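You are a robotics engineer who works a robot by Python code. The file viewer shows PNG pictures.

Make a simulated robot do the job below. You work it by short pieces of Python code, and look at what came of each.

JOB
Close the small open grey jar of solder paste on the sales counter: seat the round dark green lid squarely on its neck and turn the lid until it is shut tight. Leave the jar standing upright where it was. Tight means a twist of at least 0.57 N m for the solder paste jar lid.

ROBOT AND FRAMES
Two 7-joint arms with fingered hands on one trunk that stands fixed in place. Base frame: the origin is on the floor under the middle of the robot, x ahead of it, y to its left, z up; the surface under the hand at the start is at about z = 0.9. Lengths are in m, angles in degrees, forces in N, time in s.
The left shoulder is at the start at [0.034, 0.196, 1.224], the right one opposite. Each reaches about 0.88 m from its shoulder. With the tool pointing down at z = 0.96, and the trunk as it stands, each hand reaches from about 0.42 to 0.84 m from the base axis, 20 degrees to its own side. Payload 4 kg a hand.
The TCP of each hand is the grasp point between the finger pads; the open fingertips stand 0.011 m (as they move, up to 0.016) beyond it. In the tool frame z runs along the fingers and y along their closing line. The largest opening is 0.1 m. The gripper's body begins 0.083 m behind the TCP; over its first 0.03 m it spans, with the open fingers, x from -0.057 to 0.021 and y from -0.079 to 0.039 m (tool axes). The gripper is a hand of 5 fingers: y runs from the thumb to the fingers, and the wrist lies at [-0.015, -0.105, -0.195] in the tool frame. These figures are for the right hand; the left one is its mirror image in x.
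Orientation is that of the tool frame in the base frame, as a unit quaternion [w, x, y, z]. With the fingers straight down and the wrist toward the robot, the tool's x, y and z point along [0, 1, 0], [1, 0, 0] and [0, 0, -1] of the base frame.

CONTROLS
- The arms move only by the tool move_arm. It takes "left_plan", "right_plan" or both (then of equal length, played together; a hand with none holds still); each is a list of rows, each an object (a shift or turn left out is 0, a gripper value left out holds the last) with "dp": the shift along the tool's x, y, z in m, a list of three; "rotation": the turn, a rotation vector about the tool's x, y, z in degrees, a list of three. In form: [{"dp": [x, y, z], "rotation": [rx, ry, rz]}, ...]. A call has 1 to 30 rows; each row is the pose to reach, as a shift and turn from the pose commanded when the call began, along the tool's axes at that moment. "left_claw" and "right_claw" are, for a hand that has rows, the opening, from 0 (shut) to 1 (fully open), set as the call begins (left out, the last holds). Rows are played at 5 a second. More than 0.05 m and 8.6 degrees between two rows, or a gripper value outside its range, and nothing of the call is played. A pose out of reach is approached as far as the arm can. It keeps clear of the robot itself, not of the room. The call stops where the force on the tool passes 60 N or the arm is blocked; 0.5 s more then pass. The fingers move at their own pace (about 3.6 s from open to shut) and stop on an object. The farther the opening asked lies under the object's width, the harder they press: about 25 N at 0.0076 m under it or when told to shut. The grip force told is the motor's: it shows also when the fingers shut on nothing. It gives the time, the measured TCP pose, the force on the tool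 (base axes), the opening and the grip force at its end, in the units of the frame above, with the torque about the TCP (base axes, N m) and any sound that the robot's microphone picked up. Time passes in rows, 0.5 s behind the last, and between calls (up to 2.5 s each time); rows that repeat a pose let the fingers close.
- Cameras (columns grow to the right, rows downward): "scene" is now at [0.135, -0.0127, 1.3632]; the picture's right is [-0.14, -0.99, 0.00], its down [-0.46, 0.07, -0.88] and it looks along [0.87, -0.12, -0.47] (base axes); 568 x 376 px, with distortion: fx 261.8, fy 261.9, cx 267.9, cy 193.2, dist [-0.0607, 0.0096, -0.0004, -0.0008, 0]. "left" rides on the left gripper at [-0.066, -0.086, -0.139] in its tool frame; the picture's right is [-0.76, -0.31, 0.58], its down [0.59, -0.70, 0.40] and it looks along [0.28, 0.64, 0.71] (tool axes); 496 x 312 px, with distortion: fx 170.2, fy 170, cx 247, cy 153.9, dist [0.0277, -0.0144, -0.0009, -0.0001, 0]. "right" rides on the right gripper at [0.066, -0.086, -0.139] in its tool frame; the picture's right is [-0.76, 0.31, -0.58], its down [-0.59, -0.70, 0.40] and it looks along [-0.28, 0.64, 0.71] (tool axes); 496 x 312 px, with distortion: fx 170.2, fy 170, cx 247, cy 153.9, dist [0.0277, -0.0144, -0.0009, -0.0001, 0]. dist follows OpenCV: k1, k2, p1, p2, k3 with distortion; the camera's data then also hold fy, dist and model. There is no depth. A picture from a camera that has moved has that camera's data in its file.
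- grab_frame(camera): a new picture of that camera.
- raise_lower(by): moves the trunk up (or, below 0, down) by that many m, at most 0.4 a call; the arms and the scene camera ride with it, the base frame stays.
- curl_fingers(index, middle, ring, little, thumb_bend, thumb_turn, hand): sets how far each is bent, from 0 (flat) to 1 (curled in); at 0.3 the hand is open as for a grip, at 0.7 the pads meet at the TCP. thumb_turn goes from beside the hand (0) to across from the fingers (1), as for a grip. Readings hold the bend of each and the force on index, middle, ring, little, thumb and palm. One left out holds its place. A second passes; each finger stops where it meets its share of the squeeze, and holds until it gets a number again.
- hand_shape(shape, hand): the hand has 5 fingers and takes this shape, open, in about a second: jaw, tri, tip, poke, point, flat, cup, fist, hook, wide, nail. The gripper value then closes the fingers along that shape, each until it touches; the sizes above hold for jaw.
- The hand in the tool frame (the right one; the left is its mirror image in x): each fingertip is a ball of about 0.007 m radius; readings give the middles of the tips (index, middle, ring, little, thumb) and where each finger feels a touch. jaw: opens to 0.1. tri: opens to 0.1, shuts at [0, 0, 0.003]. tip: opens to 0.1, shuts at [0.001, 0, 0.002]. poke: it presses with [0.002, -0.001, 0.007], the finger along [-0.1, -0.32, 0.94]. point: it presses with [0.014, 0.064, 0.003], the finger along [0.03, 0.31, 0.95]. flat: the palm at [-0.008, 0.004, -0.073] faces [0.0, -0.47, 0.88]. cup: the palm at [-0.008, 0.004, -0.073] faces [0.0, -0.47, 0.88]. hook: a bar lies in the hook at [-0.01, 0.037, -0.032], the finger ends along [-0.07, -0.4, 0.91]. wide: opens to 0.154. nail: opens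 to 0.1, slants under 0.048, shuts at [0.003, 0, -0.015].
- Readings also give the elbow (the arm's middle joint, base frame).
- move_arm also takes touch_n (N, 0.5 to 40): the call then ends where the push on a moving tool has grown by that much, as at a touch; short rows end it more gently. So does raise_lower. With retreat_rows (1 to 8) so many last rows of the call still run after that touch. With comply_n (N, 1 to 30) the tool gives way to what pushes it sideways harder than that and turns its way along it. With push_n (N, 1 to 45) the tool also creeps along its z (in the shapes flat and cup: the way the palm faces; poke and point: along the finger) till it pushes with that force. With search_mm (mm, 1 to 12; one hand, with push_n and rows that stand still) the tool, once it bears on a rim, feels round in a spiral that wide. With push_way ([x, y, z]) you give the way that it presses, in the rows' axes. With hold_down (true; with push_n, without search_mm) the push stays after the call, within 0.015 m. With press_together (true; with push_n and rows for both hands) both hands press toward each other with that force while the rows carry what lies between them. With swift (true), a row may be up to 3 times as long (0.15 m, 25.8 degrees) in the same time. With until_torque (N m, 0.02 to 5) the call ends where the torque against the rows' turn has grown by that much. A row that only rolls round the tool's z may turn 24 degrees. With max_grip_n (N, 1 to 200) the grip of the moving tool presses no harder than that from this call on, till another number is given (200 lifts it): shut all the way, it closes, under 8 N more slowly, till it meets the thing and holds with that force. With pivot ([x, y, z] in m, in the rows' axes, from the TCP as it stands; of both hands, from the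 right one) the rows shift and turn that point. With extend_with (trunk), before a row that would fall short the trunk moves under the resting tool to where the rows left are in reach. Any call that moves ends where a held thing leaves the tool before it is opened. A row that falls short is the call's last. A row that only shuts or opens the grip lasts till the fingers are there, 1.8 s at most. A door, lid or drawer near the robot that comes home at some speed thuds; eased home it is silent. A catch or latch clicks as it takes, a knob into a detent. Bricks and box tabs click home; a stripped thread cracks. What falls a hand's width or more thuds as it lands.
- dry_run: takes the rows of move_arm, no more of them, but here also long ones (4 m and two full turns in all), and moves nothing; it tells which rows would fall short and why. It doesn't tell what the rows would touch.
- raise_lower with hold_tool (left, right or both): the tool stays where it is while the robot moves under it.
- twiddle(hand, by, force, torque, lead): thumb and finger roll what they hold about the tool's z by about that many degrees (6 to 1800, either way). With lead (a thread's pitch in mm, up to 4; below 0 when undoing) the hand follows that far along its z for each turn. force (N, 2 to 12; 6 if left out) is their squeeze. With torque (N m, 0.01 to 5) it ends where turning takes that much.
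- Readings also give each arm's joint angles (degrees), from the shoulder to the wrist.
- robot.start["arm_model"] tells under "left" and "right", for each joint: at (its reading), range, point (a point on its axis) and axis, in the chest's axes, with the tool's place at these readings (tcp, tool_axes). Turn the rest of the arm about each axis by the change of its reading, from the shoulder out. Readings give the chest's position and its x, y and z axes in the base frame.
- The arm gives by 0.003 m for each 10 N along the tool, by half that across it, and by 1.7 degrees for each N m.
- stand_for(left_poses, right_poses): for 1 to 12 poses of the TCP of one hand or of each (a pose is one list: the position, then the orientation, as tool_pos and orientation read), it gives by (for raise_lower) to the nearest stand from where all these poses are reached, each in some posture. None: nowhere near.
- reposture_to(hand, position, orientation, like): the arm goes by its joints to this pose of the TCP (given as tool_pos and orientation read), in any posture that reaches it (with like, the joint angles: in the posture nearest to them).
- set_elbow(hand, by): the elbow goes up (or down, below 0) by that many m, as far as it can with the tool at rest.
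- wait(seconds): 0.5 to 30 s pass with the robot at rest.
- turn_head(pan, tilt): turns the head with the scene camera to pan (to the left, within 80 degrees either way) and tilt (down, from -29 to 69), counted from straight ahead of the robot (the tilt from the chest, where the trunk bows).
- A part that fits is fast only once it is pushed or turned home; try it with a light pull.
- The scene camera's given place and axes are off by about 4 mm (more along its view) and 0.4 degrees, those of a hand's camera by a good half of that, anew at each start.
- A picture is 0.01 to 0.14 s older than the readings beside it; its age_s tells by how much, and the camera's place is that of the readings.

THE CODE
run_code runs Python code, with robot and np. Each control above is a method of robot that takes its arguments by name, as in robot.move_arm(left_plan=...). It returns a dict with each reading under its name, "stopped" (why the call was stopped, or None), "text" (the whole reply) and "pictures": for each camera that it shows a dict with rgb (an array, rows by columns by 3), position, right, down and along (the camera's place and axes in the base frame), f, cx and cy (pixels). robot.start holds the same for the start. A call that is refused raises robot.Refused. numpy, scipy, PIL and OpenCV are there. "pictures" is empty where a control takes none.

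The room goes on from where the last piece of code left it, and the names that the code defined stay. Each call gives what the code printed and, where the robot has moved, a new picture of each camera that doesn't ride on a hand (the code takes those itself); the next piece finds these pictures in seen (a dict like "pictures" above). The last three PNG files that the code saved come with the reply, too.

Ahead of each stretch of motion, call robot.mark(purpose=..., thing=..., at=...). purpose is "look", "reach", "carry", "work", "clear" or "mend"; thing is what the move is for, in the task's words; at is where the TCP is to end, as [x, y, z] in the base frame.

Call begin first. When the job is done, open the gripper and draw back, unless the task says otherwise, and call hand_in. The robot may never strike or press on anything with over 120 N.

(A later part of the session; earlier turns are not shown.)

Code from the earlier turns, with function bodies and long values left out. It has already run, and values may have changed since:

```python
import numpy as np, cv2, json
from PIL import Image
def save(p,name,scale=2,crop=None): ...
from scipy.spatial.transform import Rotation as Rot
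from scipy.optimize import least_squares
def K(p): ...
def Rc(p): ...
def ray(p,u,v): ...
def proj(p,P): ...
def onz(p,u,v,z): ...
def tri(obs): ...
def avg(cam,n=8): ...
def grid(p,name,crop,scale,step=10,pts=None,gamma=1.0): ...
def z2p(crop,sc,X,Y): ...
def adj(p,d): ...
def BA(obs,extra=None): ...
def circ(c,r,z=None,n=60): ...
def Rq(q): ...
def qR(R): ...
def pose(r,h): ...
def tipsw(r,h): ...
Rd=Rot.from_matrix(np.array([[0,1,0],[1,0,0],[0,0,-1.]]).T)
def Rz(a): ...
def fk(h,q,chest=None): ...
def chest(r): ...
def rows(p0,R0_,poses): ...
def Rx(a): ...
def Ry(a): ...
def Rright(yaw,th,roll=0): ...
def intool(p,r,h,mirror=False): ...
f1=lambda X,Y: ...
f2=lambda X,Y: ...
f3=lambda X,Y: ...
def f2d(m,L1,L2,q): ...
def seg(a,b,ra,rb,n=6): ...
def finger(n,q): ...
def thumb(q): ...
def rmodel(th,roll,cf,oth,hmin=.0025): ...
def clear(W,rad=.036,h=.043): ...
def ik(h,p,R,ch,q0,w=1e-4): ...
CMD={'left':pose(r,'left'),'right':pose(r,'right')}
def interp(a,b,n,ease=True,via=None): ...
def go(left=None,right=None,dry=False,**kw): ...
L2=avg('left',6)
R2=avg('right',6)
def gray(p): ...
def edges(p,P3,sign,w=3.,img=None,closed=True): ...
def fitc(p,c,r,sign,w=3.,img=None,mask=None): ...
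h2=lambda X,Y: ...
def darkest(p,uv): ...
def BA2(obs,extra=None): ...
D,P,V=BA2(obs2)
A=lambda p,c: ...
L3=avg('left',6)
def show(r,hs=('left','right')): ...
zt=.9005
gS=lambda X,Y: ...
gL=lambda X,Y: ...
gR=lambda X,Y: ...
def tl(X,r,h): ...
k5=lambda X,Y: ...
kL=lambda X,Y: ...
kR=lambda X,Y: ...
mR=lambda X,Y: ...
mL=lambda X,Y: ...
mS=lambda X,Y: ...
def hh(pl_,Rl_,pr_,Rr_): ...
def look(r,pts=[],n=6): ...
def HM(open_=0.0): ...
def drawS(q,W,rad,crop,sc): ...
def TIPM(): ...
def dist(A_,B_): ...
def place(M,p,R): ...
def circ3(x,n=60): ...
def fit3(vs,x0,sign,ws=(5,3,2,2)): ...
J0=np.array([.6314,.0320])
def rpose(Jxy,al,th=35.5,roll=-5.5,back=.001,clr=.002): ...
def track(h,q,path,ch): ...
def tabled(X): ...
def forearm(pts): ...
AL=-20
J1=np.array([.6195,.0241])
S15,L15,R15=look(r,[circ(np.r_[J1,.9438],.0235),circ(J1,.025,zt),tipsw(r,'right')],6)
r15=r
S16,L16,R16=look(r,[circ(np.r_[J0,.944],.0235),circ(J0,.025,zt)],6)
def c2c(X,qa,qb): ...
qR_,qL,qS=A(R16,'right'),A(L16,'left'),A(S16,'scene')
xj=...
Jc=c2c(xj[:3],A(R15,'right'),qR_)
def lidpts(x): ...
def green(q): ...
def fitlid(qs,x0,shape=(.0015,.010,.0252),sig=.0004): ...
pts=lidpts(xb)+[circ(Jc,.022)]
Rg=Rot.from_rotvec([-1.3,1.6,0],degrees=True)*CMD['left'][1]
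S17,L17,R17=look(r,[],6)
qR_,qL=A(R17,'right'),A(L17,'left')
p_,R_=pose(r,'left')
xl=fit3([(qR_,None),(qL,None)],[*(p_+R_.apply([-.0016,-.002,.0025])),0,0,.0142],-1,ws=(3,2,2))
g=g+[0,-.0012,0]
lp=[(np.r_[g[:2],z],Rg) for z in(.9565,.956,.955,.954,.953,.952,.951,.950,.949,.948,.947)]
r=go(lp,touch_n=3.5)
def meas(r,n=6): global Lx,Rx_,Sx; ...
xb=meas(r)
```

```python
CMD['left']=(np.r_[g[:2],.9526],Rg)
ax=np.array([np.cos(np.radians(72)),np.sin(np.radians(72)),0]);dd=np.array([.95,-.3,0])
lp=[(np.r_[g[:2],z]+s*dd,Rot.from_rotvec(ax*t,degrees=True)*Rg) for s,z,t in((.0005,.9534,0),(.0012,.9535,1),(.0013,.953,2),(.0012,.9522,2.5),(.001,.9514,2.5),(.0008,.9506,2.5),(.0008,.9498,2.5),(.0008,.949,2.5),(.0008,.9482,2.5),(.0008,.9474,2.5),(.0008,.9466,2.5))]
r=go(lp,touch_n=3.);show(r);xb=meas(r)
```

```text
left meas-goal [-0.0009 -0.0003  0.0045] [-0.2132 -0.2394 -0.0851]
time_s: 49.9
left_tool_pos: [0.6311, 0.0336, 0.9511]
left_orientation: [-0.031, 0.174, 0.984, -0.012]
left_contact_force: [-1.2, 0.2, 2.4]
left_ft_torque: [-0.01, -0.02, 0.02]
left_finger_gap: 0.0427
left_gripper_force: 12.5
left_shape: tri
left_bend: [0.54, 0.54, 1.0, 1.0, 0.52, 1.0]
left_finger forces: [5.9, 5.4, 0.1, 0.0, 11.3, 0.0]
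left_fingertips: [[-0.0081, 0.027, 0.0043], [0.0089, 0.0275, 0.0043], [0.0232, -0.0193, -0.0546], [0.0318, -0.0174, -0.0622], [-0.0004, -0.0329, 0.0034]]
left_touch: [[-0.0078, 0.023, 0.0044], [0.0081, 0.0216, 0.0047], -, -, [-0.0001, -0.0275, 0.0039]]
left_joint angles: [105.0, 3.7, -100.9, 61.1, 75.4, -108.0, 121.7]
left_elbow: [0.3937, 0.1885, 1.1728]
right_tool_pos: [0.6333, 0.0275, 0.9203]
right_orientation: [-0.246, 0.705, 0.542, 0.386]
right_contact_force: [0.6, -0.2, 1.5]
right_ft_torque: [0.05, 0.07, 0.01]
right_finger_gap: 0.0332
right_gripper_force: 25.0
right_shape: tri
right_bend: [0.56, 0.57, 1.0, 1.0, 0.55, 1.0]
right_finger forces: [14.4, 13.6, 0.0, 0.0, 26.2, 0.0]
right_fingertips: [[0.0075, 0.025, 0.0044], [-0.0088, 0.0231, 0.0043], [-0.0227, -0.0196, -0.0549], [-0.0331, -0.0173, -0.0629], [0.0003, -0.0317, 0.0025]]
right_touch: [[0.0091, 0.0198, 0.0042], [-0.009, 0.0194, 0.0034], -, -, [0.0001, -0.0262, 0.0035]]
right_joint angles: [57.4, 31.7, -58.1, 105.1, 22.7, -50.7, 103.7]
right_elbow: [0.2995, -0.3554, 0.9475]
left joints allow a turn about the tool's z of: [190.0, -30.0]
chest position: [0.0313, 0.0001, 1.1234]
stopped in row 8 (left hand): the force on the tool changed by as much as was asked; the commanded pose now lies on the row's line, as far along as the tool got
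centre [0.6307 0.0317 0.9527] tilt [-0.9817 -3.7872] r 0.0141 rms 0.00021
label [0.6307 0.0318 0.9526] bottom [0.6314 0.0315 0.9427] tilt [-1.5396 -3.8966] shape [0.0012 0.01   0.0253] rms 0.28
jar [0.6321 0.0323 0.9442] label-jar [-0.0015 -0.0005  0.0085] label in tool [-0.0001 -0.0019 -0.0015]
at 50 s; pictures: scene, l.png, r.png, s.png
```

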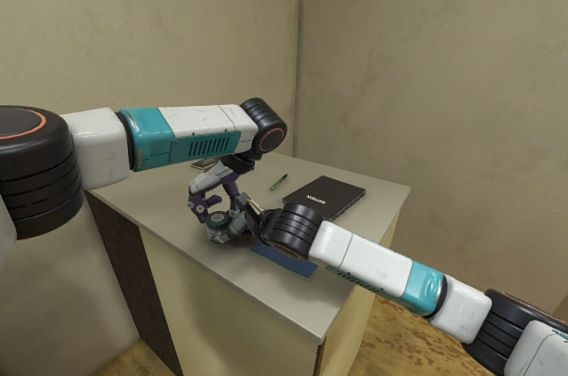

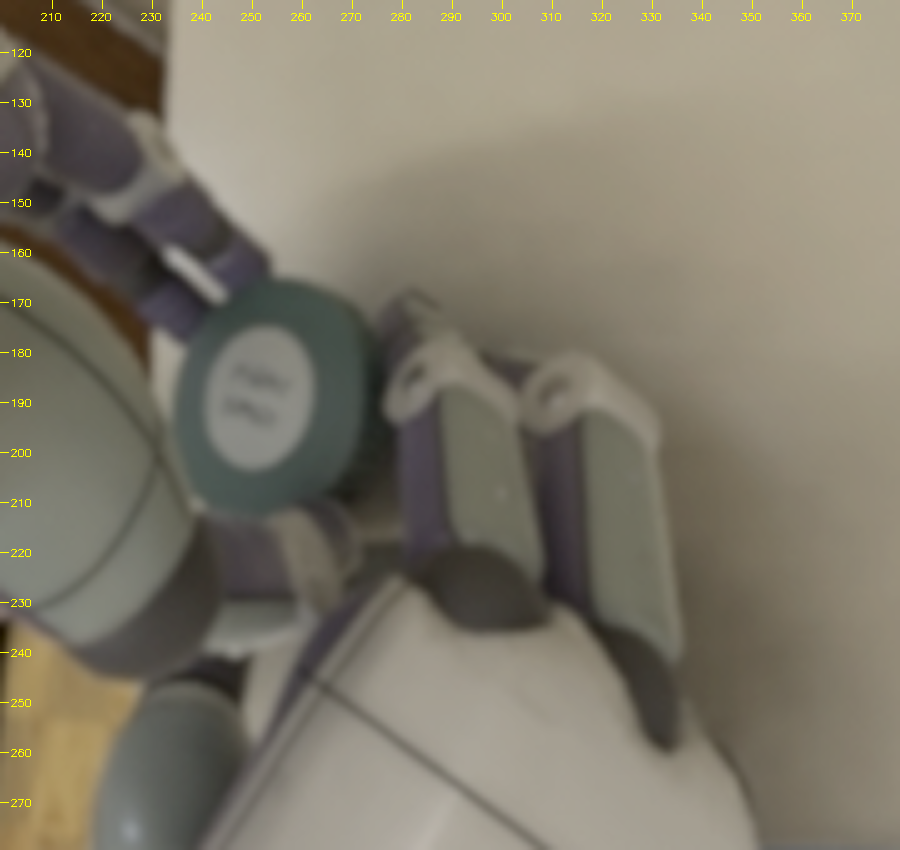

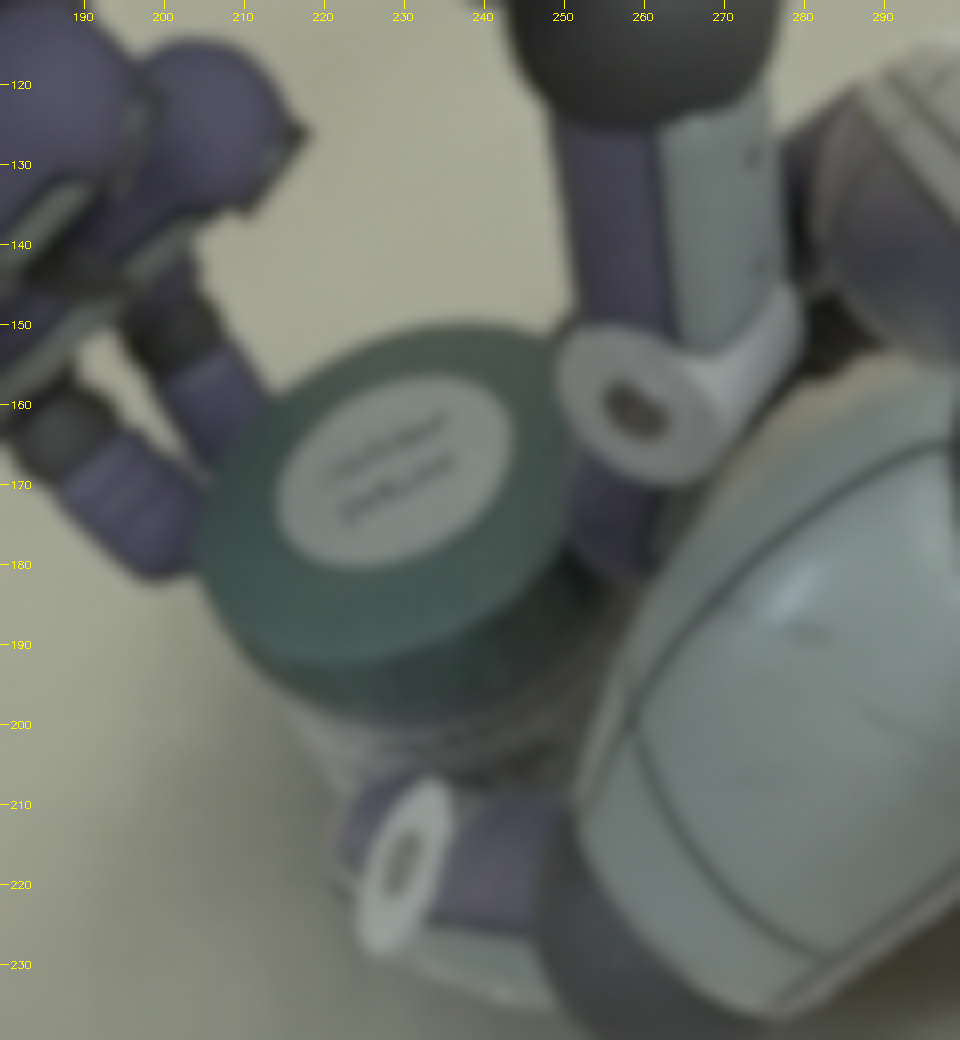

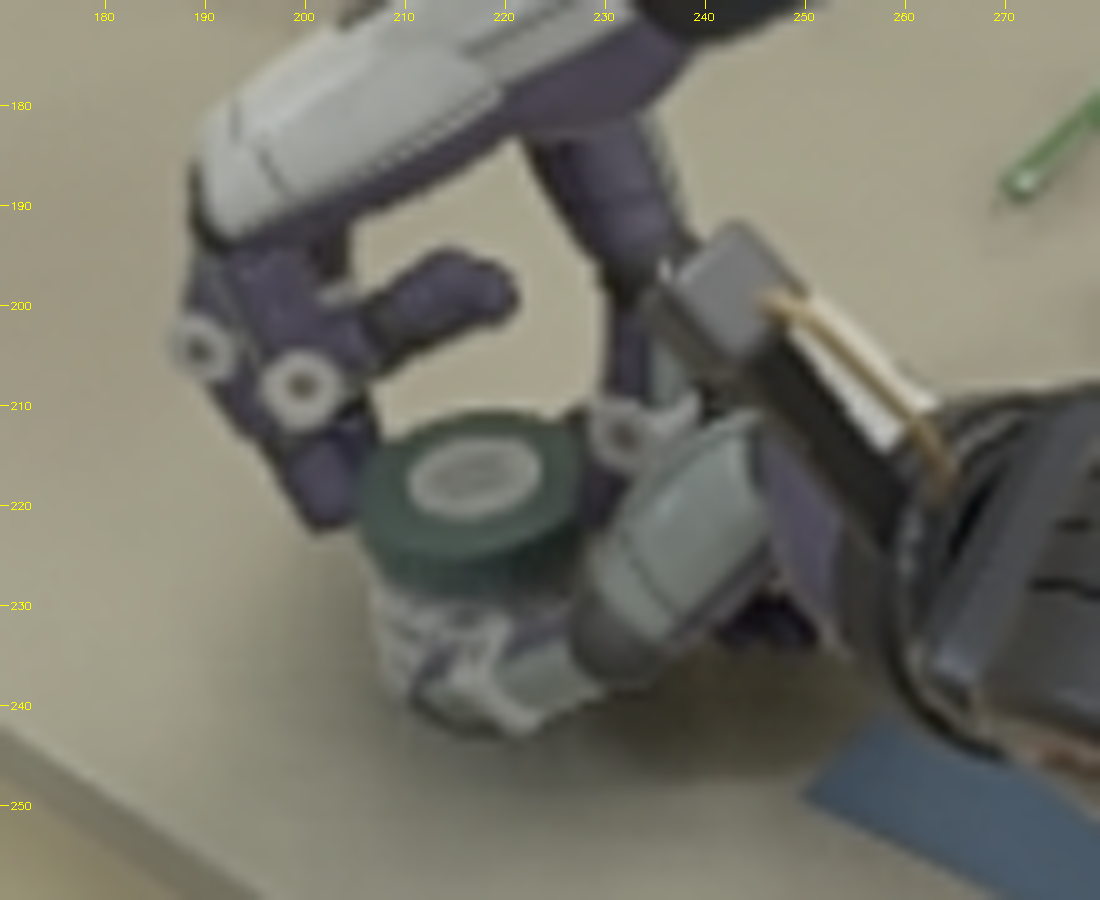

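```python
S19,L19,R19=avg('scene',12),avg('left',12),avg('right',12);r19=r
REF=A(R15,'right')
def asref(p): q=dict(REF);q['rgb']=p['rgb'];q['f32']=p['f32'];return q
print('jar');xj1=fit3([(REF,lambda E:~((E[:,0]>240)&(E[:,1]<168)))],xj,1,ws=(2,2));print(xj)
for nm,p in(('hover',R16),('first touch',R17),('now',R19)):
    x0=np.r_[xj[:3]+[0,0,{'hover':.018,'first touch':.011,'now':.0073}[nm]],0,0]
    cc,_,_=fitc(asref(p),x0[:3],.0142,-1,4);x0[:3]=cc
    xx=fitlid([asref(p)],x0,shape=(.0013,.010,.0256),sig=.00003);print(nm,xx[:3]-xj[:3])
pts=lidpts(xx)+[circ(xj[:3],.0235),circ(xj[:3]-[0,0,.010],.025)]
a=grid(asref(R19),None,(195,140,275,225),9,pts=pts,gamma=.5);b=grid(asref(R15),None,(195,140,275,225),9,pts=pts[2:],gamma=.5)
Image.fromarray(np.hstack([a,b])).save('r.png')
grid(A(L19,'left'),'l.png',(220,150,320,250),9,gamma=.45);grid(A(S19,'scene'),'s.png',(190,195,250,255),14,gamma=.5)
```

```text
jar
centre [ 0.5037 -0.0246  1.0509] tilt [16.5371 -1.1938] r 0.0 rms 0.0
[ 0.6167  0.025   0.9444  0.0043 -0.0172  0.022 ]
label [0.6175 0.0223 0.9623] bottom [0.618  0.0226 0.9523] tilt [ 1.778  -2.5391] shape [0.0013 0.01   0.0256] rms 0.23
hover [ 0.0008 -0.0027  0.0179]
label [0.6172 0.0253 0.9549] bottom [0.6173 0.0253 0.9449] tilt [-0.0623 -0.3376] shape [0.0013 0.01   0.0256] rms 0.1
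first touch [0.0005 0.0003 0.0106]
label [0.6163 0.0247 0.9518] bottom [0.617  0.0244 0.9418] tilt [-1.5294 -4.2886] shape [0.0013 0.01   0.0256] rms 0.24
now [-0.0004 -0.0003  0.0074]
at 50 s; pictures: r.png, l.png, s.png
```

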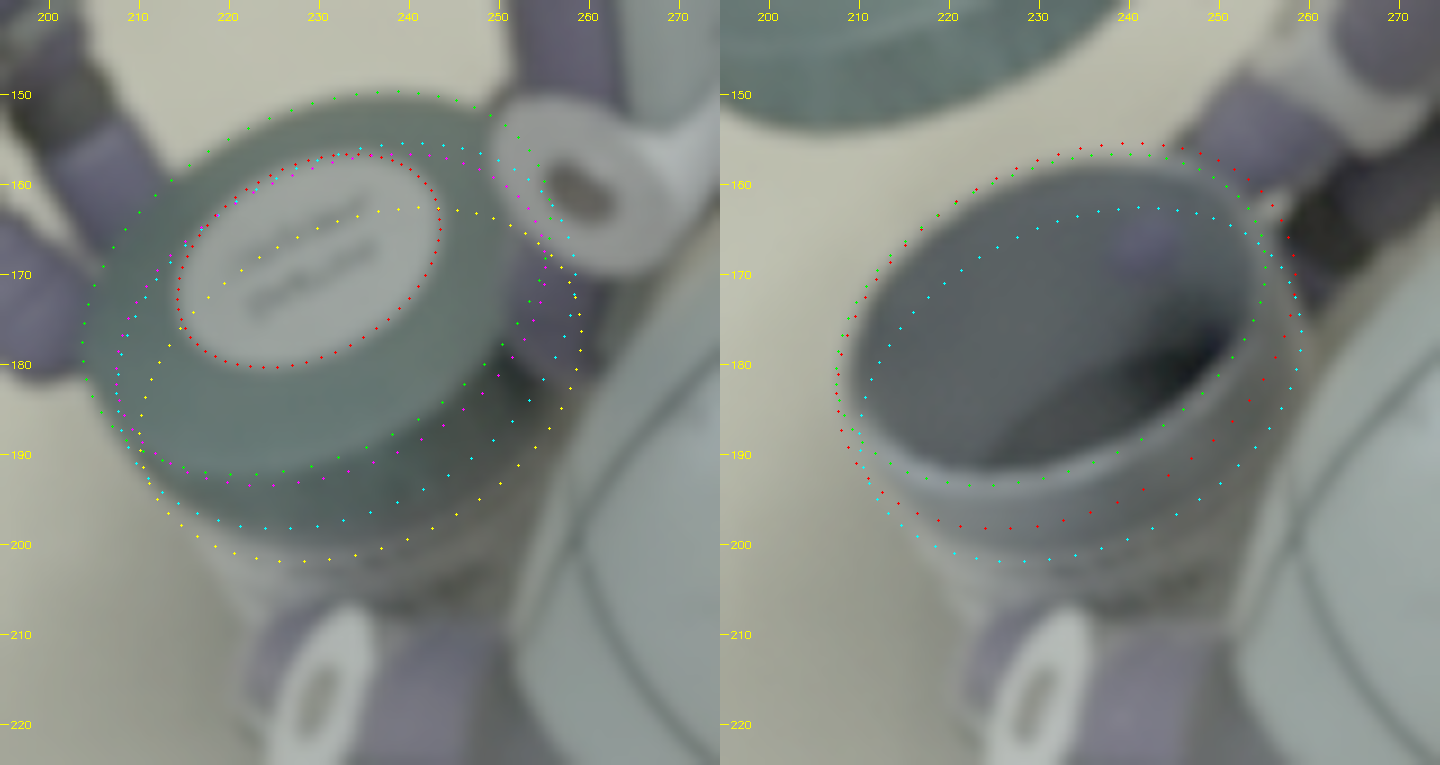

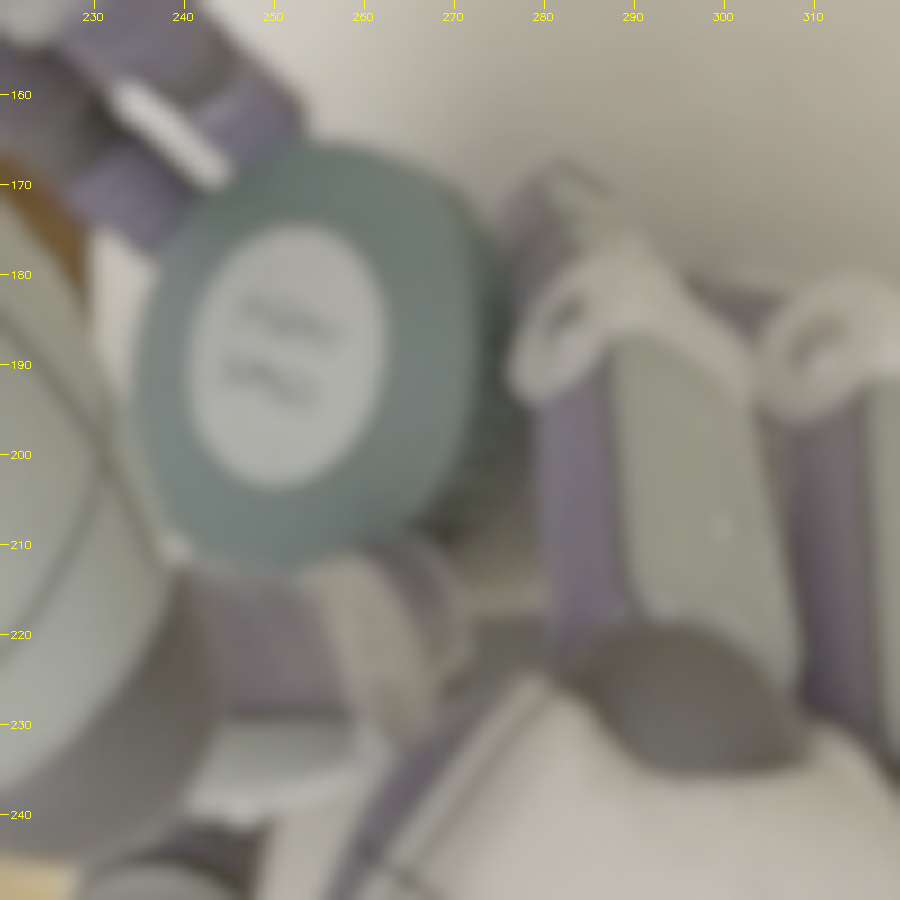

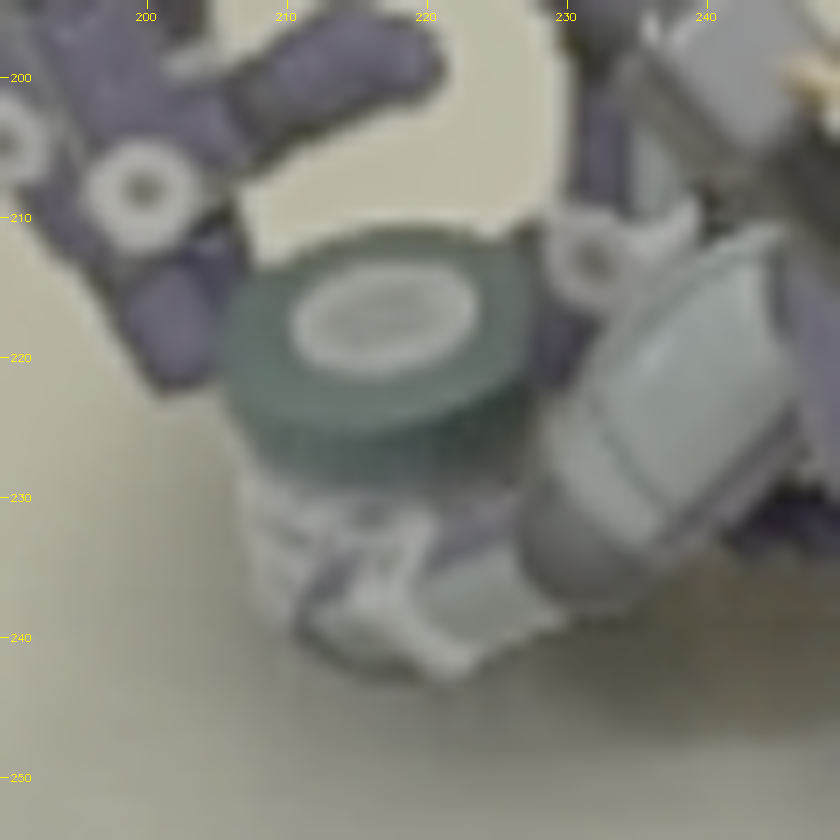

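```python
Rg2=Rot.from_rotvec(ax*2.5,degrees=True)*Rg
CMD['left']=(np.r_[g[:2],.9512]+.0008*dd,Rg2)
robot.mark(purpose='work',thing='round dark green lid: seat it squarely',at=[.631,.034,.950])
lp=[(np.r_[g[:2],z]+s*dd,Rg2) for s,z in((.0025,.9528),(.004,.953),(.0042,.952),(.004,.9505),(.003,.9495),(.0015,.9492),(.0003,.9492),(.0003,.9492))]
r=go(lp);show(r)
def meas(r,n=6,h=.007):
    global Sx,Lx,Rx_
    Sx,Lx,Rx_=look(r,[],n);q=asref(Rx_)
    cc,_,_=fitc(q,xj[:3]+[0,0,h],.0142,-1,4)
    xx=fitlid([q],np.r_[cc,0,0],shape=(.0013,.010,.0256),sig=.00003);print('label-jar',xx[:3]-xj[:3]);return xx
xx=meas(r)
```

```text
left meas-goal [ 0.0001 -0.0006  0.0014] [-0.1203 -0.372  -0.0877]
time_s: 51.6
left_tool_pos: [0.6316, 0.0334, 0.9506]
left_orientation: [-0.03, 0.174, 0.984, -0.011]
left_contact_force: [-0.5, 0.0, 4.2]
left_ft_torque: [-0.02, -0.04, -0.01]
left_finger_gap: 0.0438
left_gripper_force: 12.2
left_shape: tri
left_bend: [0.54, 0.54, 1.0, 1.0, 0.52, 1.0]
left_finger forces: [6.1, 6.3, 0.1, 0.1, 11.8, 0.0]
left_fingertips: [[-0.0081, 0.027, 0.0043], [0.0086, 0.0274, 0.0036], [0.0232, -0.0193, -0.0546], [0.0318, -0.0174, -0.0622], [0.0018, -0.0337, 0.003]]
left_touch: [[-0.0079, 0.0229, 0.0044], [0.0073, 0.0223, 0.004], -, -, [-0.0004, -0.0271, 0.0038]]
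left_joint angles: [104.8, 3.7, -100.8, 61.1, 75.2, -108.1, 121.7]
left_elbow: [0.393, 0.187, 1.1698]
right_tool_pos: [0.6337, 0.027, 0.9202]
right_orientation: [-0.246, 0.705, 0.542, 0.386]
right_contact_force: [2.3, -1.6, 0.6]
right_ft_torque: [0.07, 0.09, -0.02]
right_finger_gap: 0.0332
right_gripper_force: 25.0
right_shape: tri
right_bend: [0.56, 0.57, 1.0, 1.0, 0.55, 1.0]
right_finger forces: [15.1, 14.0, 0.0, 0.0, 26.0, 0.0]
right_fingertips: [[0.0075, 0.025, 0.0044], [-0.0088, 0.0231, 0.0043], [-0.0227, -0.0196, -0.0549], [-0.0331, -0.0173, -0.0629], [0.0003, -0.0317, 0.0025]]
right_touch: [[0.0098, 0.0206, 0.0039], [-0.0082, 0.0186, 0.0037], -, -, [0.0003, -0.0255, 0.0033]]
right_joint angles: [57.4, 31.7, -58.1, 105.1, 22.7, -50.7, 103.7]
right_elbow: [0.3028, -0.3523, 0.9466]
left joints allow a turn about the tool's z of: [190.0, -30.0]
chest position: [0.0314, 0.0, 1.1234]
label [0.6164 0.0248 0.9517] bottom [0.6172 0.0246 0.9418] tilt [-1.1943 -4.1377] shape [0.0013 0.01   0.0256] rms 0.2
label-jar [-0.0002 -0.0002  0.0074]
at 52 s; pictures: scene, l.png, r.png, s.png
```

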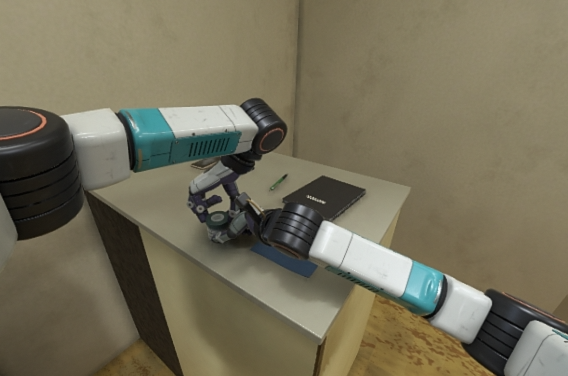

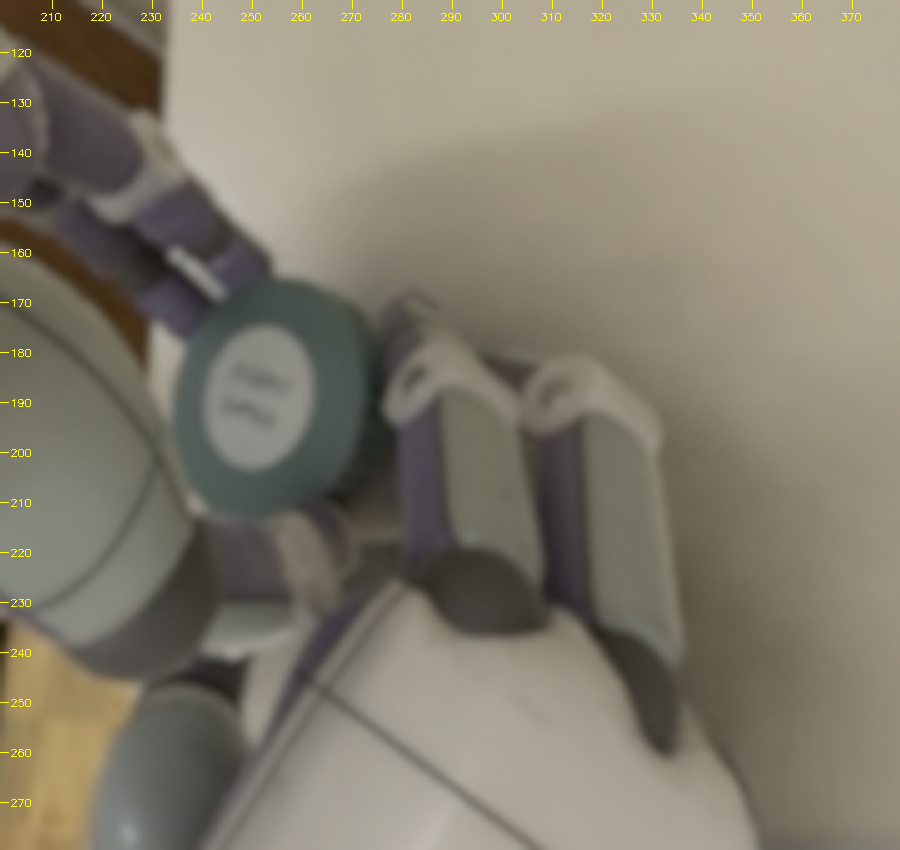

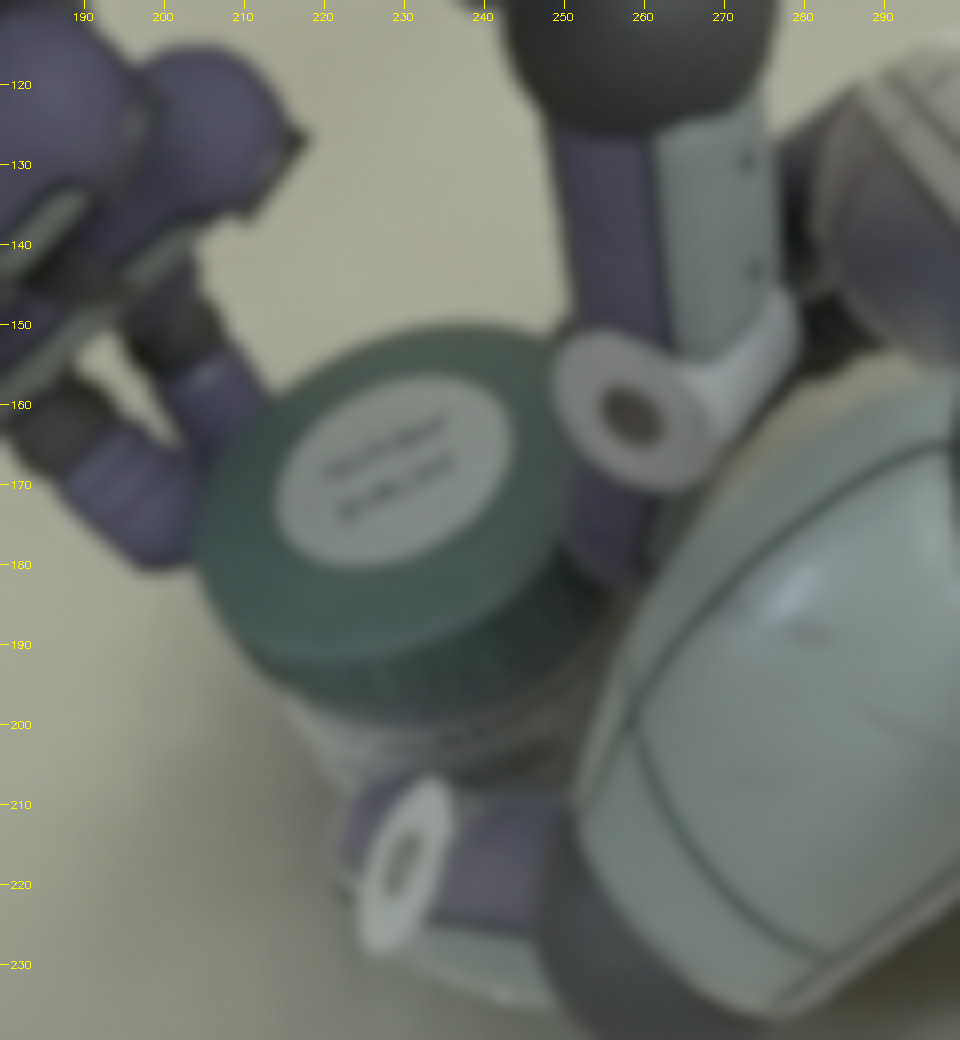

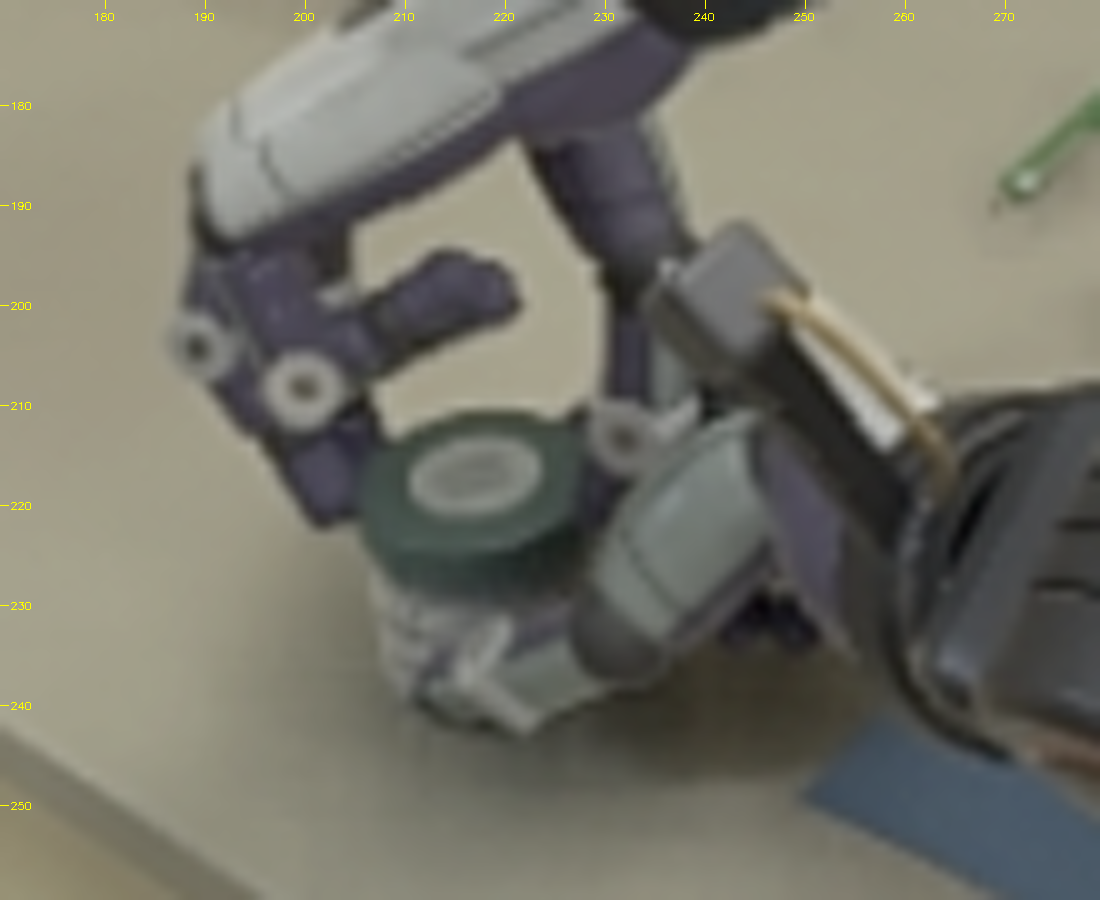

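```python
tL15=intool(A(L15,'left'),r15,'right');tR15=intool(REF,r15,'right');tS15=intool(A(S15,'scene'),r15,'right')
print('idx PIP screw',tri([(tL15,*z2p((200,110),5,468,507)),(tR15,*z2p((180,110),8,632,250))]))
Jt_=tl(xj[:3],r15,'right');print('rim centre in right tool',Jt_)
def HMr(py=.0335):
    M=HM().copy()
    M[:12]=np.array(seg([.008,.028,-.074],[.009,py,-.0345],.0095,.008)+seg([.009,py,-.0345],[.008,.0247,.0043],.008,.007))
    M[12:24]=np.array(seg([-.01,.033,-.072],[-.011,.046,-.032],.0095,.008)+seg([-.011,.046,-.032],[-.0088,.0231,.0043],.008,.007))
    M[54:66]=np.array(seg([-.045,.02,-.08],[-.043,.012,-.044],.0095,.008)+seg([-.043,.012,-.044],[-.034,-.0155,-.049],.008,.0065))
    return M
p_,R_=pose(r15,'right');W=place(HMr(),p_,R_);W[:,:3]-=[xj[0],xj[1],zt]
print(np.c_[np.hypot(W[6:12,0],W[6:12,1]),np.degrees(np.arctan2(W[6:12,1],W[6:12,0])),W[6:12,2]],(W[:,2]-W[:,3]).min())
def lidclear(W,hb): 
    F=np.array(seg(W[6,:3],W[11,:3],W[6,3],W[11,3],30));return (np.hypot(np.hypot(F[:,0],F[:,1])-.0256,np.maximum(hb-F[:,2],0))-F[:,3]).min()
print([(hb,round(lidclear(W,hb),4)) for hb in(.0444,.043,.0415,.039,.036)])
M=HMr()[[0,5,8,11,12,17,20,23]];Wd=p_+R_.apply(M[:,:3])
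a=drawS(A(L15,'left'),Wd,M[:,3],(250,170,350,270),7);b=drawS(REF,Wd,M[:,3],(200,110,300,210),7);Image.fromarray(np.hstack([a,b])).save('l.png')
print(robot.wait(seconds=.5)['text'])
```

```text
idx PIP screw (array([ 0.0175,  0.0319, -0.0347]), [array([0.11, 0.09]), array([-0.12, -0.01])])
rim centre in right tool [ 0.021  -0.002  -0.0115]
[[  0.0436 -53.0976   0.0501]
 [  0.039  -46.9761   0.0453]
 [  0.035  -39.3434   0.0405]
 [  0.0317 -29.9501   0.0357]
 [  0.0295 -18.7979   0.0309]
 [  0.0286  -6.3893   0.0261]] 0.003912696802232059
[(0.0444, np.float64(0.0024)), (0.043, np.float64(0.0016)), (0.0415, np.float64(0.0008)), (0.039, np.float64(-0.0004)), (0.036, np.float64(-0.0017))]
time_s: 52.1
left_tool_pos: [0.6314, 0.0335, 0.9507]
left_orientation: [-0.03, 0.174, 0.984, -0.012]
left_contact_force: [-0.8, 0.7, 3.4]
left_mean force: [-0.12, 1.02, 3.74]
left_ft_torque: [-0.03, -0.03, 0.02]
left_finger_gap: 0.0431
left_gripper_force: 11.7
left_shape: tri
left_bend: [0.54, 0.54, 1.0, 1.0, 0.52, 1.0]
left_finger forces: [6.4, 5.3, 0.0, 0.0, 11.8, 0.0]
left_fingertips: [[-0.0081, 0.027, 0.0043], [0.0084, 0.0271, 0.0036], [0.0232, -0.0193, -0.0546], [0.0318, -0.0174, -0.0622], [-0.0003, -0.0328, 0.0024]]
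left_touch: [[-0.0081, 0.0232, 0.0046], [0.0075, 0.022, 0.004], -, -, [0.0001, -0.0287, 0.0038]]
left_joint angles: [104.8, 3.7, -100.8, 61.1, 75.2, -108.1, 121.7]
left_elbow: [0.3922, 0.1889, 1.1721]
right_tool_pos: [0.6335, 0.0271, 0.9203]
right_orientation: [-0.246, 0.705, 0.542, 0.386]
right_contact_force: [1.0, -1.0, 1.6]
right_mean force: [1.6, -1.25, 1.8]
right_ft_torque: [0.07, 0.1, -0.01]
right_finger_gap: 0.0327
right_gripper_force: 25.1
right_shape: tri
right_bend: [0.56, 0.57, 1.0, 1.0, 0.55, 1.0]
right_finger forces: [14.4, 14.1, 0.0, 0.1, 25.7, 0.0]
right_fingertips: [[0.0075, 0.025, 0.0044], [-0.0088, 0.0231, 0.0043], [-0.0227, -0.0196, -0.0549], [-0.0331, -0.0173, -0.0629], [0.0003, -0.0317, 0.0025]]
right_touch: [[0.0089, 0.0213, 0.0037], [-0.01, 0.0185, 0.0042], -, -, [-0.0009, -0.0259, 0.0026]]
right_joint angles: [57.4, 31.7, -58.1, 105.1, 22.7, -50.6, 103.7]
right_elbow: [0.3028, -0.3523, 0.9466]
trunk travel left (down, up): [-0.322, 0.425]
chest position: [0.0313, 0.0, 1.1234]
chest axes: [[0.9944, 0.0, -0.1056], [0.0, 1.0, 0.0001], [0.1056, -0.0001, 0.9944]]
head pan, tilt: [-8.0, 28.0]
at 52 s; pictures: scene, l.png
```

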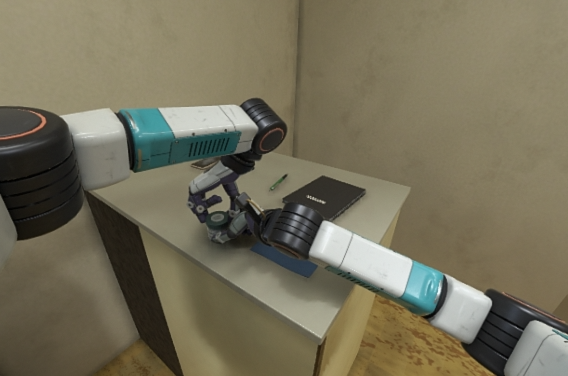

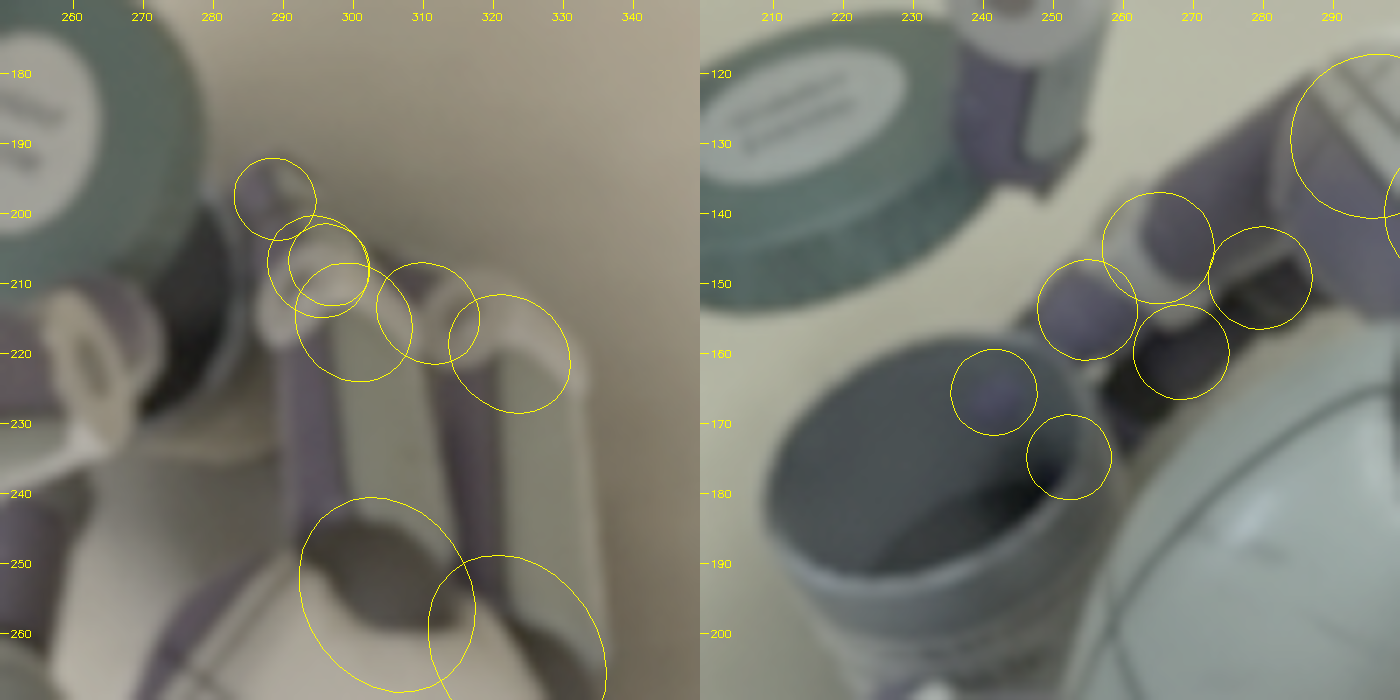

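```python
LO=HM(.012);LO[24:42]=HM(.007)[24:42];LO=LO*[-1,1,1,1]
def HMt():
    M=HMr().copy()
    M[:12]=np.array(seg([.008,.028,-.074],[.0055,.033,-.0355],.0095,.008)+seg([.0055,.033,-.0355],[.001,.0235,.002],.008,.007))
    M[12:24]=np.array(seg([-.01,.033,-.072],[-.013,.022,-.032],.0095,.008)+seg([-.013,.022,-.032],[-.012,-.016,-.04],.008,.0065));return M
ys=list(range(110,-1,-10))+list(range(-100,-181,-10));print(' '*44,*[f'{y:4d}' for y in ys])
def rW(M,ft,th,roll,back,clr=.0015):
    R=Rright(0,th,roll);W=place(M,0,R);c=R.apply([0,-.003,.0036]);low=W[:,2]-W[:,3];off=np.r_[-c[:2]-[0,back],clr-low.min()];W[:,:3]+=off;return W,off,low.argmin()
for nm,M,ft in(('tri',HMr(),[11,23]),('tip',HMt(),[11])):
 for back in(0,.004,.007):
  for th,roll in((35.5,-5.5),(35,0),(36,5),(38,-5),(38,0),(41,-5)):
        W,off,lo=rW(M,ft,th,roll,back)
        print(nm,f'{back:.3f} {th:4.1f} {roll:4.1f}',f'{str(np.round(W[[41]+ft,2]*1000).astype(int)):11s}',f'{lo:2d} {off[2]*1000:4.1f} lid{(lidclear(W,.036)-.0024)*1000:5.1f}',*[f'{dist(place(LO,np.array([0,0,.0485]),Rz(y)*Rd),W)[0]*1000:4.0f}' for y in ys])
```

```text
110  100   90   80   70   60   50   40   30   20   10    0 -100 -110 -120 -130 -140 -150 -160 -170 -180
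tri 0.000 35.5 -5.5 [13 24 10]  59 17.9 lid -4.0   -4   -2   -0    4    4    2    2    4    3    2   -2   -6   -2    2    5    6    6    6    5    2   -2
tri 0.000 35.0  0.0 [17 24 10]  59 19.5 lid -2.6   -3   -1    0    5    2   -1   -1    0   -1    0   -5   -5   -2    2    5    3    3    3    2    2   -1
tri 0.000 36.0  5.0 [20 22  8]  23 19.7 lid -0.9   -2   -1   -0   -0   -6   -9   -8   -3   -4   -7  -13  -10   -2    0    2    0   -1   -1   -1   -1   -1
tri 0.000 38.0 -5.0 [12 22  8]  23 16.5 lid -3.4   -7   -4   -3    2    2   -0   -0    3    3    2   -2   -6   -5   -1    2    5    4    3    3    2   -2
tri 0.000 38.0  0.0 [16 22  9]  23 18.1 lid -2.2   -5   -3   -3    2    1   -3   -3   -1   -1   -0   -8   -7   -5   -2    2    2    2    2    2    2   -0
tri 0.000 41.0 -5.0 [12 21  9]  23 16.4 lid -3.6   -9   -7   -6   -1    1   -2   -3    0    2    1   -3   -7   -9   -5   -1    1    0   -1   -1    0   -3
tri 0.004 35.5 -5.5 [13 24 10]  59 17.9 lid -3.2   -2    1    3    7    7    5    5    5    5    4    0   -4    1    5    9    8    8    8    8    5    0
tri 0.004 35.0  0.0 [17 24 10]  59 19.5 lid -1.8   -0    2    4    8    5    2    2    2    1    0   -4   -2    2    5    6    4    4    4    4    3    2
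tri 0.004 36.0  5.0 [20 22  8]  23 19.7 lid  0.0    1    3    4    1   -5   -8   -6   -1   -3   -8  -13   -8    1    4    4    1    0    0    1   -0    0
tri 0.004 38.0 -5.0 [12 22  8]  23 16.5 lid -2.5   -3   -1    1    5    5    3    3    5    5    5    1   -4   -2    2    6    7    6    6    6    5    1
tri 0.004 38.0  0.0 [16 22  9]  23 18.1 lid -1.3   -1    0    1    6    2   -2   -1    1    1   -1   -8   -5   -2    2    5    4    4    5    3    4    2
tri 0.004 41.0 -5.0 [12 21  9]  23 16.4 lid -2.8   -6   -3   -2    2    3    1    1    3    4    4   -3   -5   -6   -1    2    4    2    2    2    4    0
tri 0.007 35.5 -5.5 [13 24 10]  59 17.9 lid -2.5   -1    3    6   10    9    7    8    6    6    6    2   -2    4    7   10    9    9    9    9    6    2
tri 0.007 35.0  0.0 [17 24 10]  59 19.5 lid -1.0    1    5    7   11    7    4    4    3    2    1   -3   -0    5    8    7    5    4    6    4    4    4
tri 0.007 36.0  5.0 [20 22  8]  23 19.7 lid  0.9    2    5    7    2   -4   -6   -4   -1   -2   -9  -13   -7    4    7    4    2    1    2    1    0    2
tri 0.007 38.0 -5.0 [12 22  8]  23 16.5 lid -1.7   -1    1    4    7    7    5    6    6    7    7    2   -2    1    5    9    9    8    8    8    7    3
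tri 0.007 38.0  0.0 [16 22  9]  23 18.1 lid -0.4    0    3    4    8    2   -1    0    2    2   -1   -7   -4    1    5    6    5    5    6    5    4    4
tri 0.007 41.0 -5.0 [12 21  9]  23 16.4 lid -2.0   -3   -1    0    5    5    3    3    5    6    5   -3   -3   -3    1    5    7    4    4    4    7    2
tip 0.000 35.5 -5.5 [13 19]     59 17.9 lid -1.4   -4   -2   -0    1    2    2    2    4    3    5    3   -2   -2    2    4    6    6    6    6    7    3
tip 0.000 35.0  0.0 [17 19]     59 19.5 lid -0.2   -3   -1   -0   -1    0   -1   -1    0   -1    0   -5   -2   -2    1    2    3    3    3    2    2    3
tip 0.000 36.0  5.0 [19 17]     59 19.1 lid  1.7   -2   -1   -1   -2   -6   -9   -8   -3   -4   -7  -13   -9   -2    0    1    0   -0   -0   -0   -1   -1
tip 0.000 38.0 -5.0 [11 17]     59 15.3 lid -0.3   -7   -4   -3    2    3    0    0    3    4    6    2   -1   -4   -1    2    5    5    4    4    6    4
tip 0.000 38.0  0.0 [14 16]     59 16.3 lid  1.1   -5   -3   -2    0    1   -2   -3   -0    0    1   -6   -5   -4   -1    2    2    3    4    3    3    5
tip 0.000 41.0 -5.0 [10 15]     41 14.3 lid -0.4   -9   -7   -6   -1    1   -2   -2    1    3    5   -1   -2   -8   -5   -1    2    2    1    1    2    3
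tip 0.004 35.5 -5.5 [13 19]     59 17.9 lid -0.1   -1    1    2    3    5    5    5    5    5    6    5    1    1    5    6    8    8    8    8    8    6
tip 0.004 35.0  0.0 [17 19]     59 19.5 lid  1.2    0    2    1    1    3    2    2    2    1    0   -4    0    2    3    5    4    4    4    4    3    4
tip 0.004 36.0  5.0 [19 17]     59 19.1 lid  3.1    1    2    1    0   -5   -7   -5   -1   -2   -8  -13   -8    1    3    3    1    1    1    1    0    1
tip 0.004 38.0 -5.0 [11 17]     59 15.3 lid  1.1   -3   -1    1    3    5    3    4    5    6    8    2    2   -1    3    6    8    7    7    7    9    7
tip 0.004 38.0  0.0 [14 16]     59 16.3 lid  2.6   -2    0    1    2    3   -0    0    2    2    1   -6   -4   -1    2    5    5    5    6    4    5    6
tip 0.004 41.0 -5.0 [10 15]     41 14.3 lid  1.1   -6   -3   -2    2    3    1    1    5    5    7   -1   -1   -5   -1    3    5    4    3    3    5    7
tip 0.007 35.5 -5.5 [13 19]     59 17.9 lid  1.0   -0    3    4    5    7    7    8    6    6    7    6    3    4    7    8    9    9    9    9    9    8
tip 0.007 35.0  0.0 [17 19]     59 19.5 lid  2.3    2    3    3    3    5    4    4    3    2    1   -3    2    5    6    7    5    4    6    4    4    6
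tip 0.007 36.0  5.0 [19 17]     59 19.1 lid  4.3    3    3    2    2   -4   -6   -4   -0   -1   -8  -12   -6    4    5    4    2    1    2    2    1    2
tip 0.007 38.0 -5.0 [11 17]     59 15.3 lid  2.3   -1    1    4    5    7    6    6    7    8    8    3    4    2    5    8   10    9    9    9   10    9
tip 0.007 38.0  0.0 [14 16]     59 16.3 lid  3.8    1    2    3    4    4    1    2    3    3    0   -6   -2    2    5    7    6    6    7    6    6    8
tip 0.007 41.0 -5.0 [10 15]     41 14.3 lid  2.3   -3   -1    0    4    5    3    4    6    7    7   -1   -0   -2    2    5    8    6    5    5    8    9
at 52 s; pictures: none, as the robot has not moved
```

```python
def rpose2(Jxy,al,th=38,roll=-3,back=.0015,h=.0175):
    R=Rright(al,th,roll);c=R.apply([.0005,-.002,.0025])
    return np.r_[np.array(Jxy)-c[:2]+Rz(al).apply([0,-back,0])[:2],zt+h],R
gr=rpose2(J0,AL);away=(gr[0]+Rz(AL).apply([0,-.044,.010]),gr[1]);print(gr[0],away[0])
robot.mark(purpose='mend',thing='grey jar of solder paste: lower hold, clear of the lid',at=[float(x) for x in away[0]])
rp=[CMD['right']]*5+interp(CMD['right'],away,6)
Rl_=Rot.from_rotvec([-1.,1.2,0],degrees=True)*Rz(70)*Rd
lp=[CMD['left']]*2+interp(CMD['left'],(np.r_[g[:2],.9480],Rl_),4);lp+=[lp[-1]]*(len(rp)-len(lp))
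r=go(lp,rp,right_claw=.8);show(r,['left'])
assert not r['stopped']
r=robot.hand_shape(shape='tip',hand='right');show(r)
S20,L20,R20=look(r,[],8);r20=r
qR_,qL,qS=A(R20,'right'),A(L20,'left'),A(S20,'scene')
p_,R_=pose(r,'left');xl=fit3([(qR_,None),(qL,None)],[*(p_+R_.apply([-.001,-.002,.0015])),0,0,.0142],-1,ws=(4,3,2,2))
for qs in([qR_],[qL],[qR_,qL]): xb=fitlid(qs,xl,shape=(.0013,.010,.0256),sig=.00003)
```

```text
[0.632  0.0278 0.918 ] [ 0.617  -0.0135  0.928 ]
left meas-goal [-0.0001  0.0001  0.004 ] [-0.195  -0.0591 -0.0333]
right meas-goal [-0.0003  0.0008  0.0015] [ 0.1899  0.237  -0.0639]
time_s: 56.1
left_tool_pos: [0.6311, 0.0342, 0.952]
left_orientation: [-0.008, 0.174, 0.985, -0.012]
left_contact_force: [0.0, -0.5, 3.5]
left_ft_torque: [-0.03, 0.06, 0.0]
left_finger_gap: 0.0433
left_gripper_force: 12.0
left_shape: tri
left_bend: [0.54, 0.55, 1.0, 1.0, 0.52, 1.0]
left_finger forces: [5.7, 5.6, 0.0, 0.0, 12.5, 0.0]
left_fingertips: [[-0.0081, 0.027, 0.0043], [0.008, 0.0257, 0.0043], [0.0232, -0.0193, -0.0546], [0.0318, -0.0174, -0.0622], [-0.0003, -0.0328, 0.0024]]
left_touch: [[-0.0081, 0.022, 0.0044], [0.0083, 0.0222, 0.0039], -, -, [0.0001, -0.0275, 0.0039]]
left_joint angles: [104.9, 5.2, -100.6, 64.7, 74.1, -107.2, 124.8]
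left_elbow: [0.3909, 0.195, 1.1684]
left joints allow a turn about the tool's z of: [190.0, -40.0]
chest position: [0.0314, -0.0001, 1.1234]
time_s: 57.0
left_tool_pos: [0.6311, 0.0342, 0.952]
left_orientation: [-0.008, 0.174, 0.985, -0.012]
left_contact_force: [2.0, -1.0, 3.7]
left_ft_torque: [0.0, -0.01, 0.0]
left_finger_gap: 0.0433
left_gripper_force: 12.5
left_shape: tri
left_bend: [0.54, 0.55, 1.0, 1.0, 0.52, 1.0]
left_finger forces: [5.7, 5.7, 0.1, 0.0, 12.4, 0.1]
left_fingertips: [[-0.0081, 0.027, 0.0043], [0.008, 0.0257, 0.0043], [0.0232, -0.0193, -0.0546], [0.0318, -0.0174, -0.0622], [-0.0003, -0.0328, 0.0024]]
left_touch: [[-0.0077, 0.0234, 0.0034], [0.0079, 0.0216, 0.004], -, -, [0.0001, -0.028, 0.0038]]
left_joint angles: [104.9, 5.2, -100.6, 64.7, 74.1, -107.2, 124.8]
left_elbow: [0.3909, 0.195, 1.1684]
right_tool_pos: [0.6145, -0.0133, 0.9274]
right_orientation: [-0.244, 0.723, 0.533, 0.365]
right_contact_force: [0.3, 0.0, 0.6]
right_ft_torque: [0.0, -0.01, -0.01]
right_finger_gap: 0.0999
right_gripper_force: 0.0
right_shape: tip
right_bend: [0.3, 0.89, 0.93, 0.96, 0.3, 0.98]
right_finger forces: [0.0, 0.0, 0.0, 0.0, 0.1, 0.1]
right_fingertips: [[0.0014, 0.0548, -0.0001], [-0.0095, -0.01, -0.0289], [-0.0223, -0.0163, -0.0407], [-0.033, -0.0159, -0.0484], [0.0, -0.0579, 0.0032]]
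right_joint angles: [57.2, 38.0, -56.3, 111.1, 27.8, -54.6, 102.9]
right_elbow: [0.2848, -0.3854, 0.9581]
chest position: [0.0314, 0.0, 1.1234]
centre [0.6317 0.0316 0.9492] tilt [ 0.6992 -0.7686] r 0.0142 rms 0.00028
label [0.6315 0.0318 0.9494] bottom [0.6316 0.0319 0.9394] tilt [ 0.285  -0.7842] shape [0.0013 0.01   0.0256] rms 0.33
label [0.632  0.0304 0.9504] bottom [0.6321 0.0304 0.9404] tilt [-0.1726 -0.4231] shape [0.0013 0.01   0.0256] rms 0.33
label [0.6317 0.0315 0.9492] bottom [0.6319 0.0317 0.9392] tilt [ 0.7009 -0.815 ] shape [0.0013 0.01   0.0256] rms 0.39
at 57 s; pictures: scene, l.png, r.png, s.png
```

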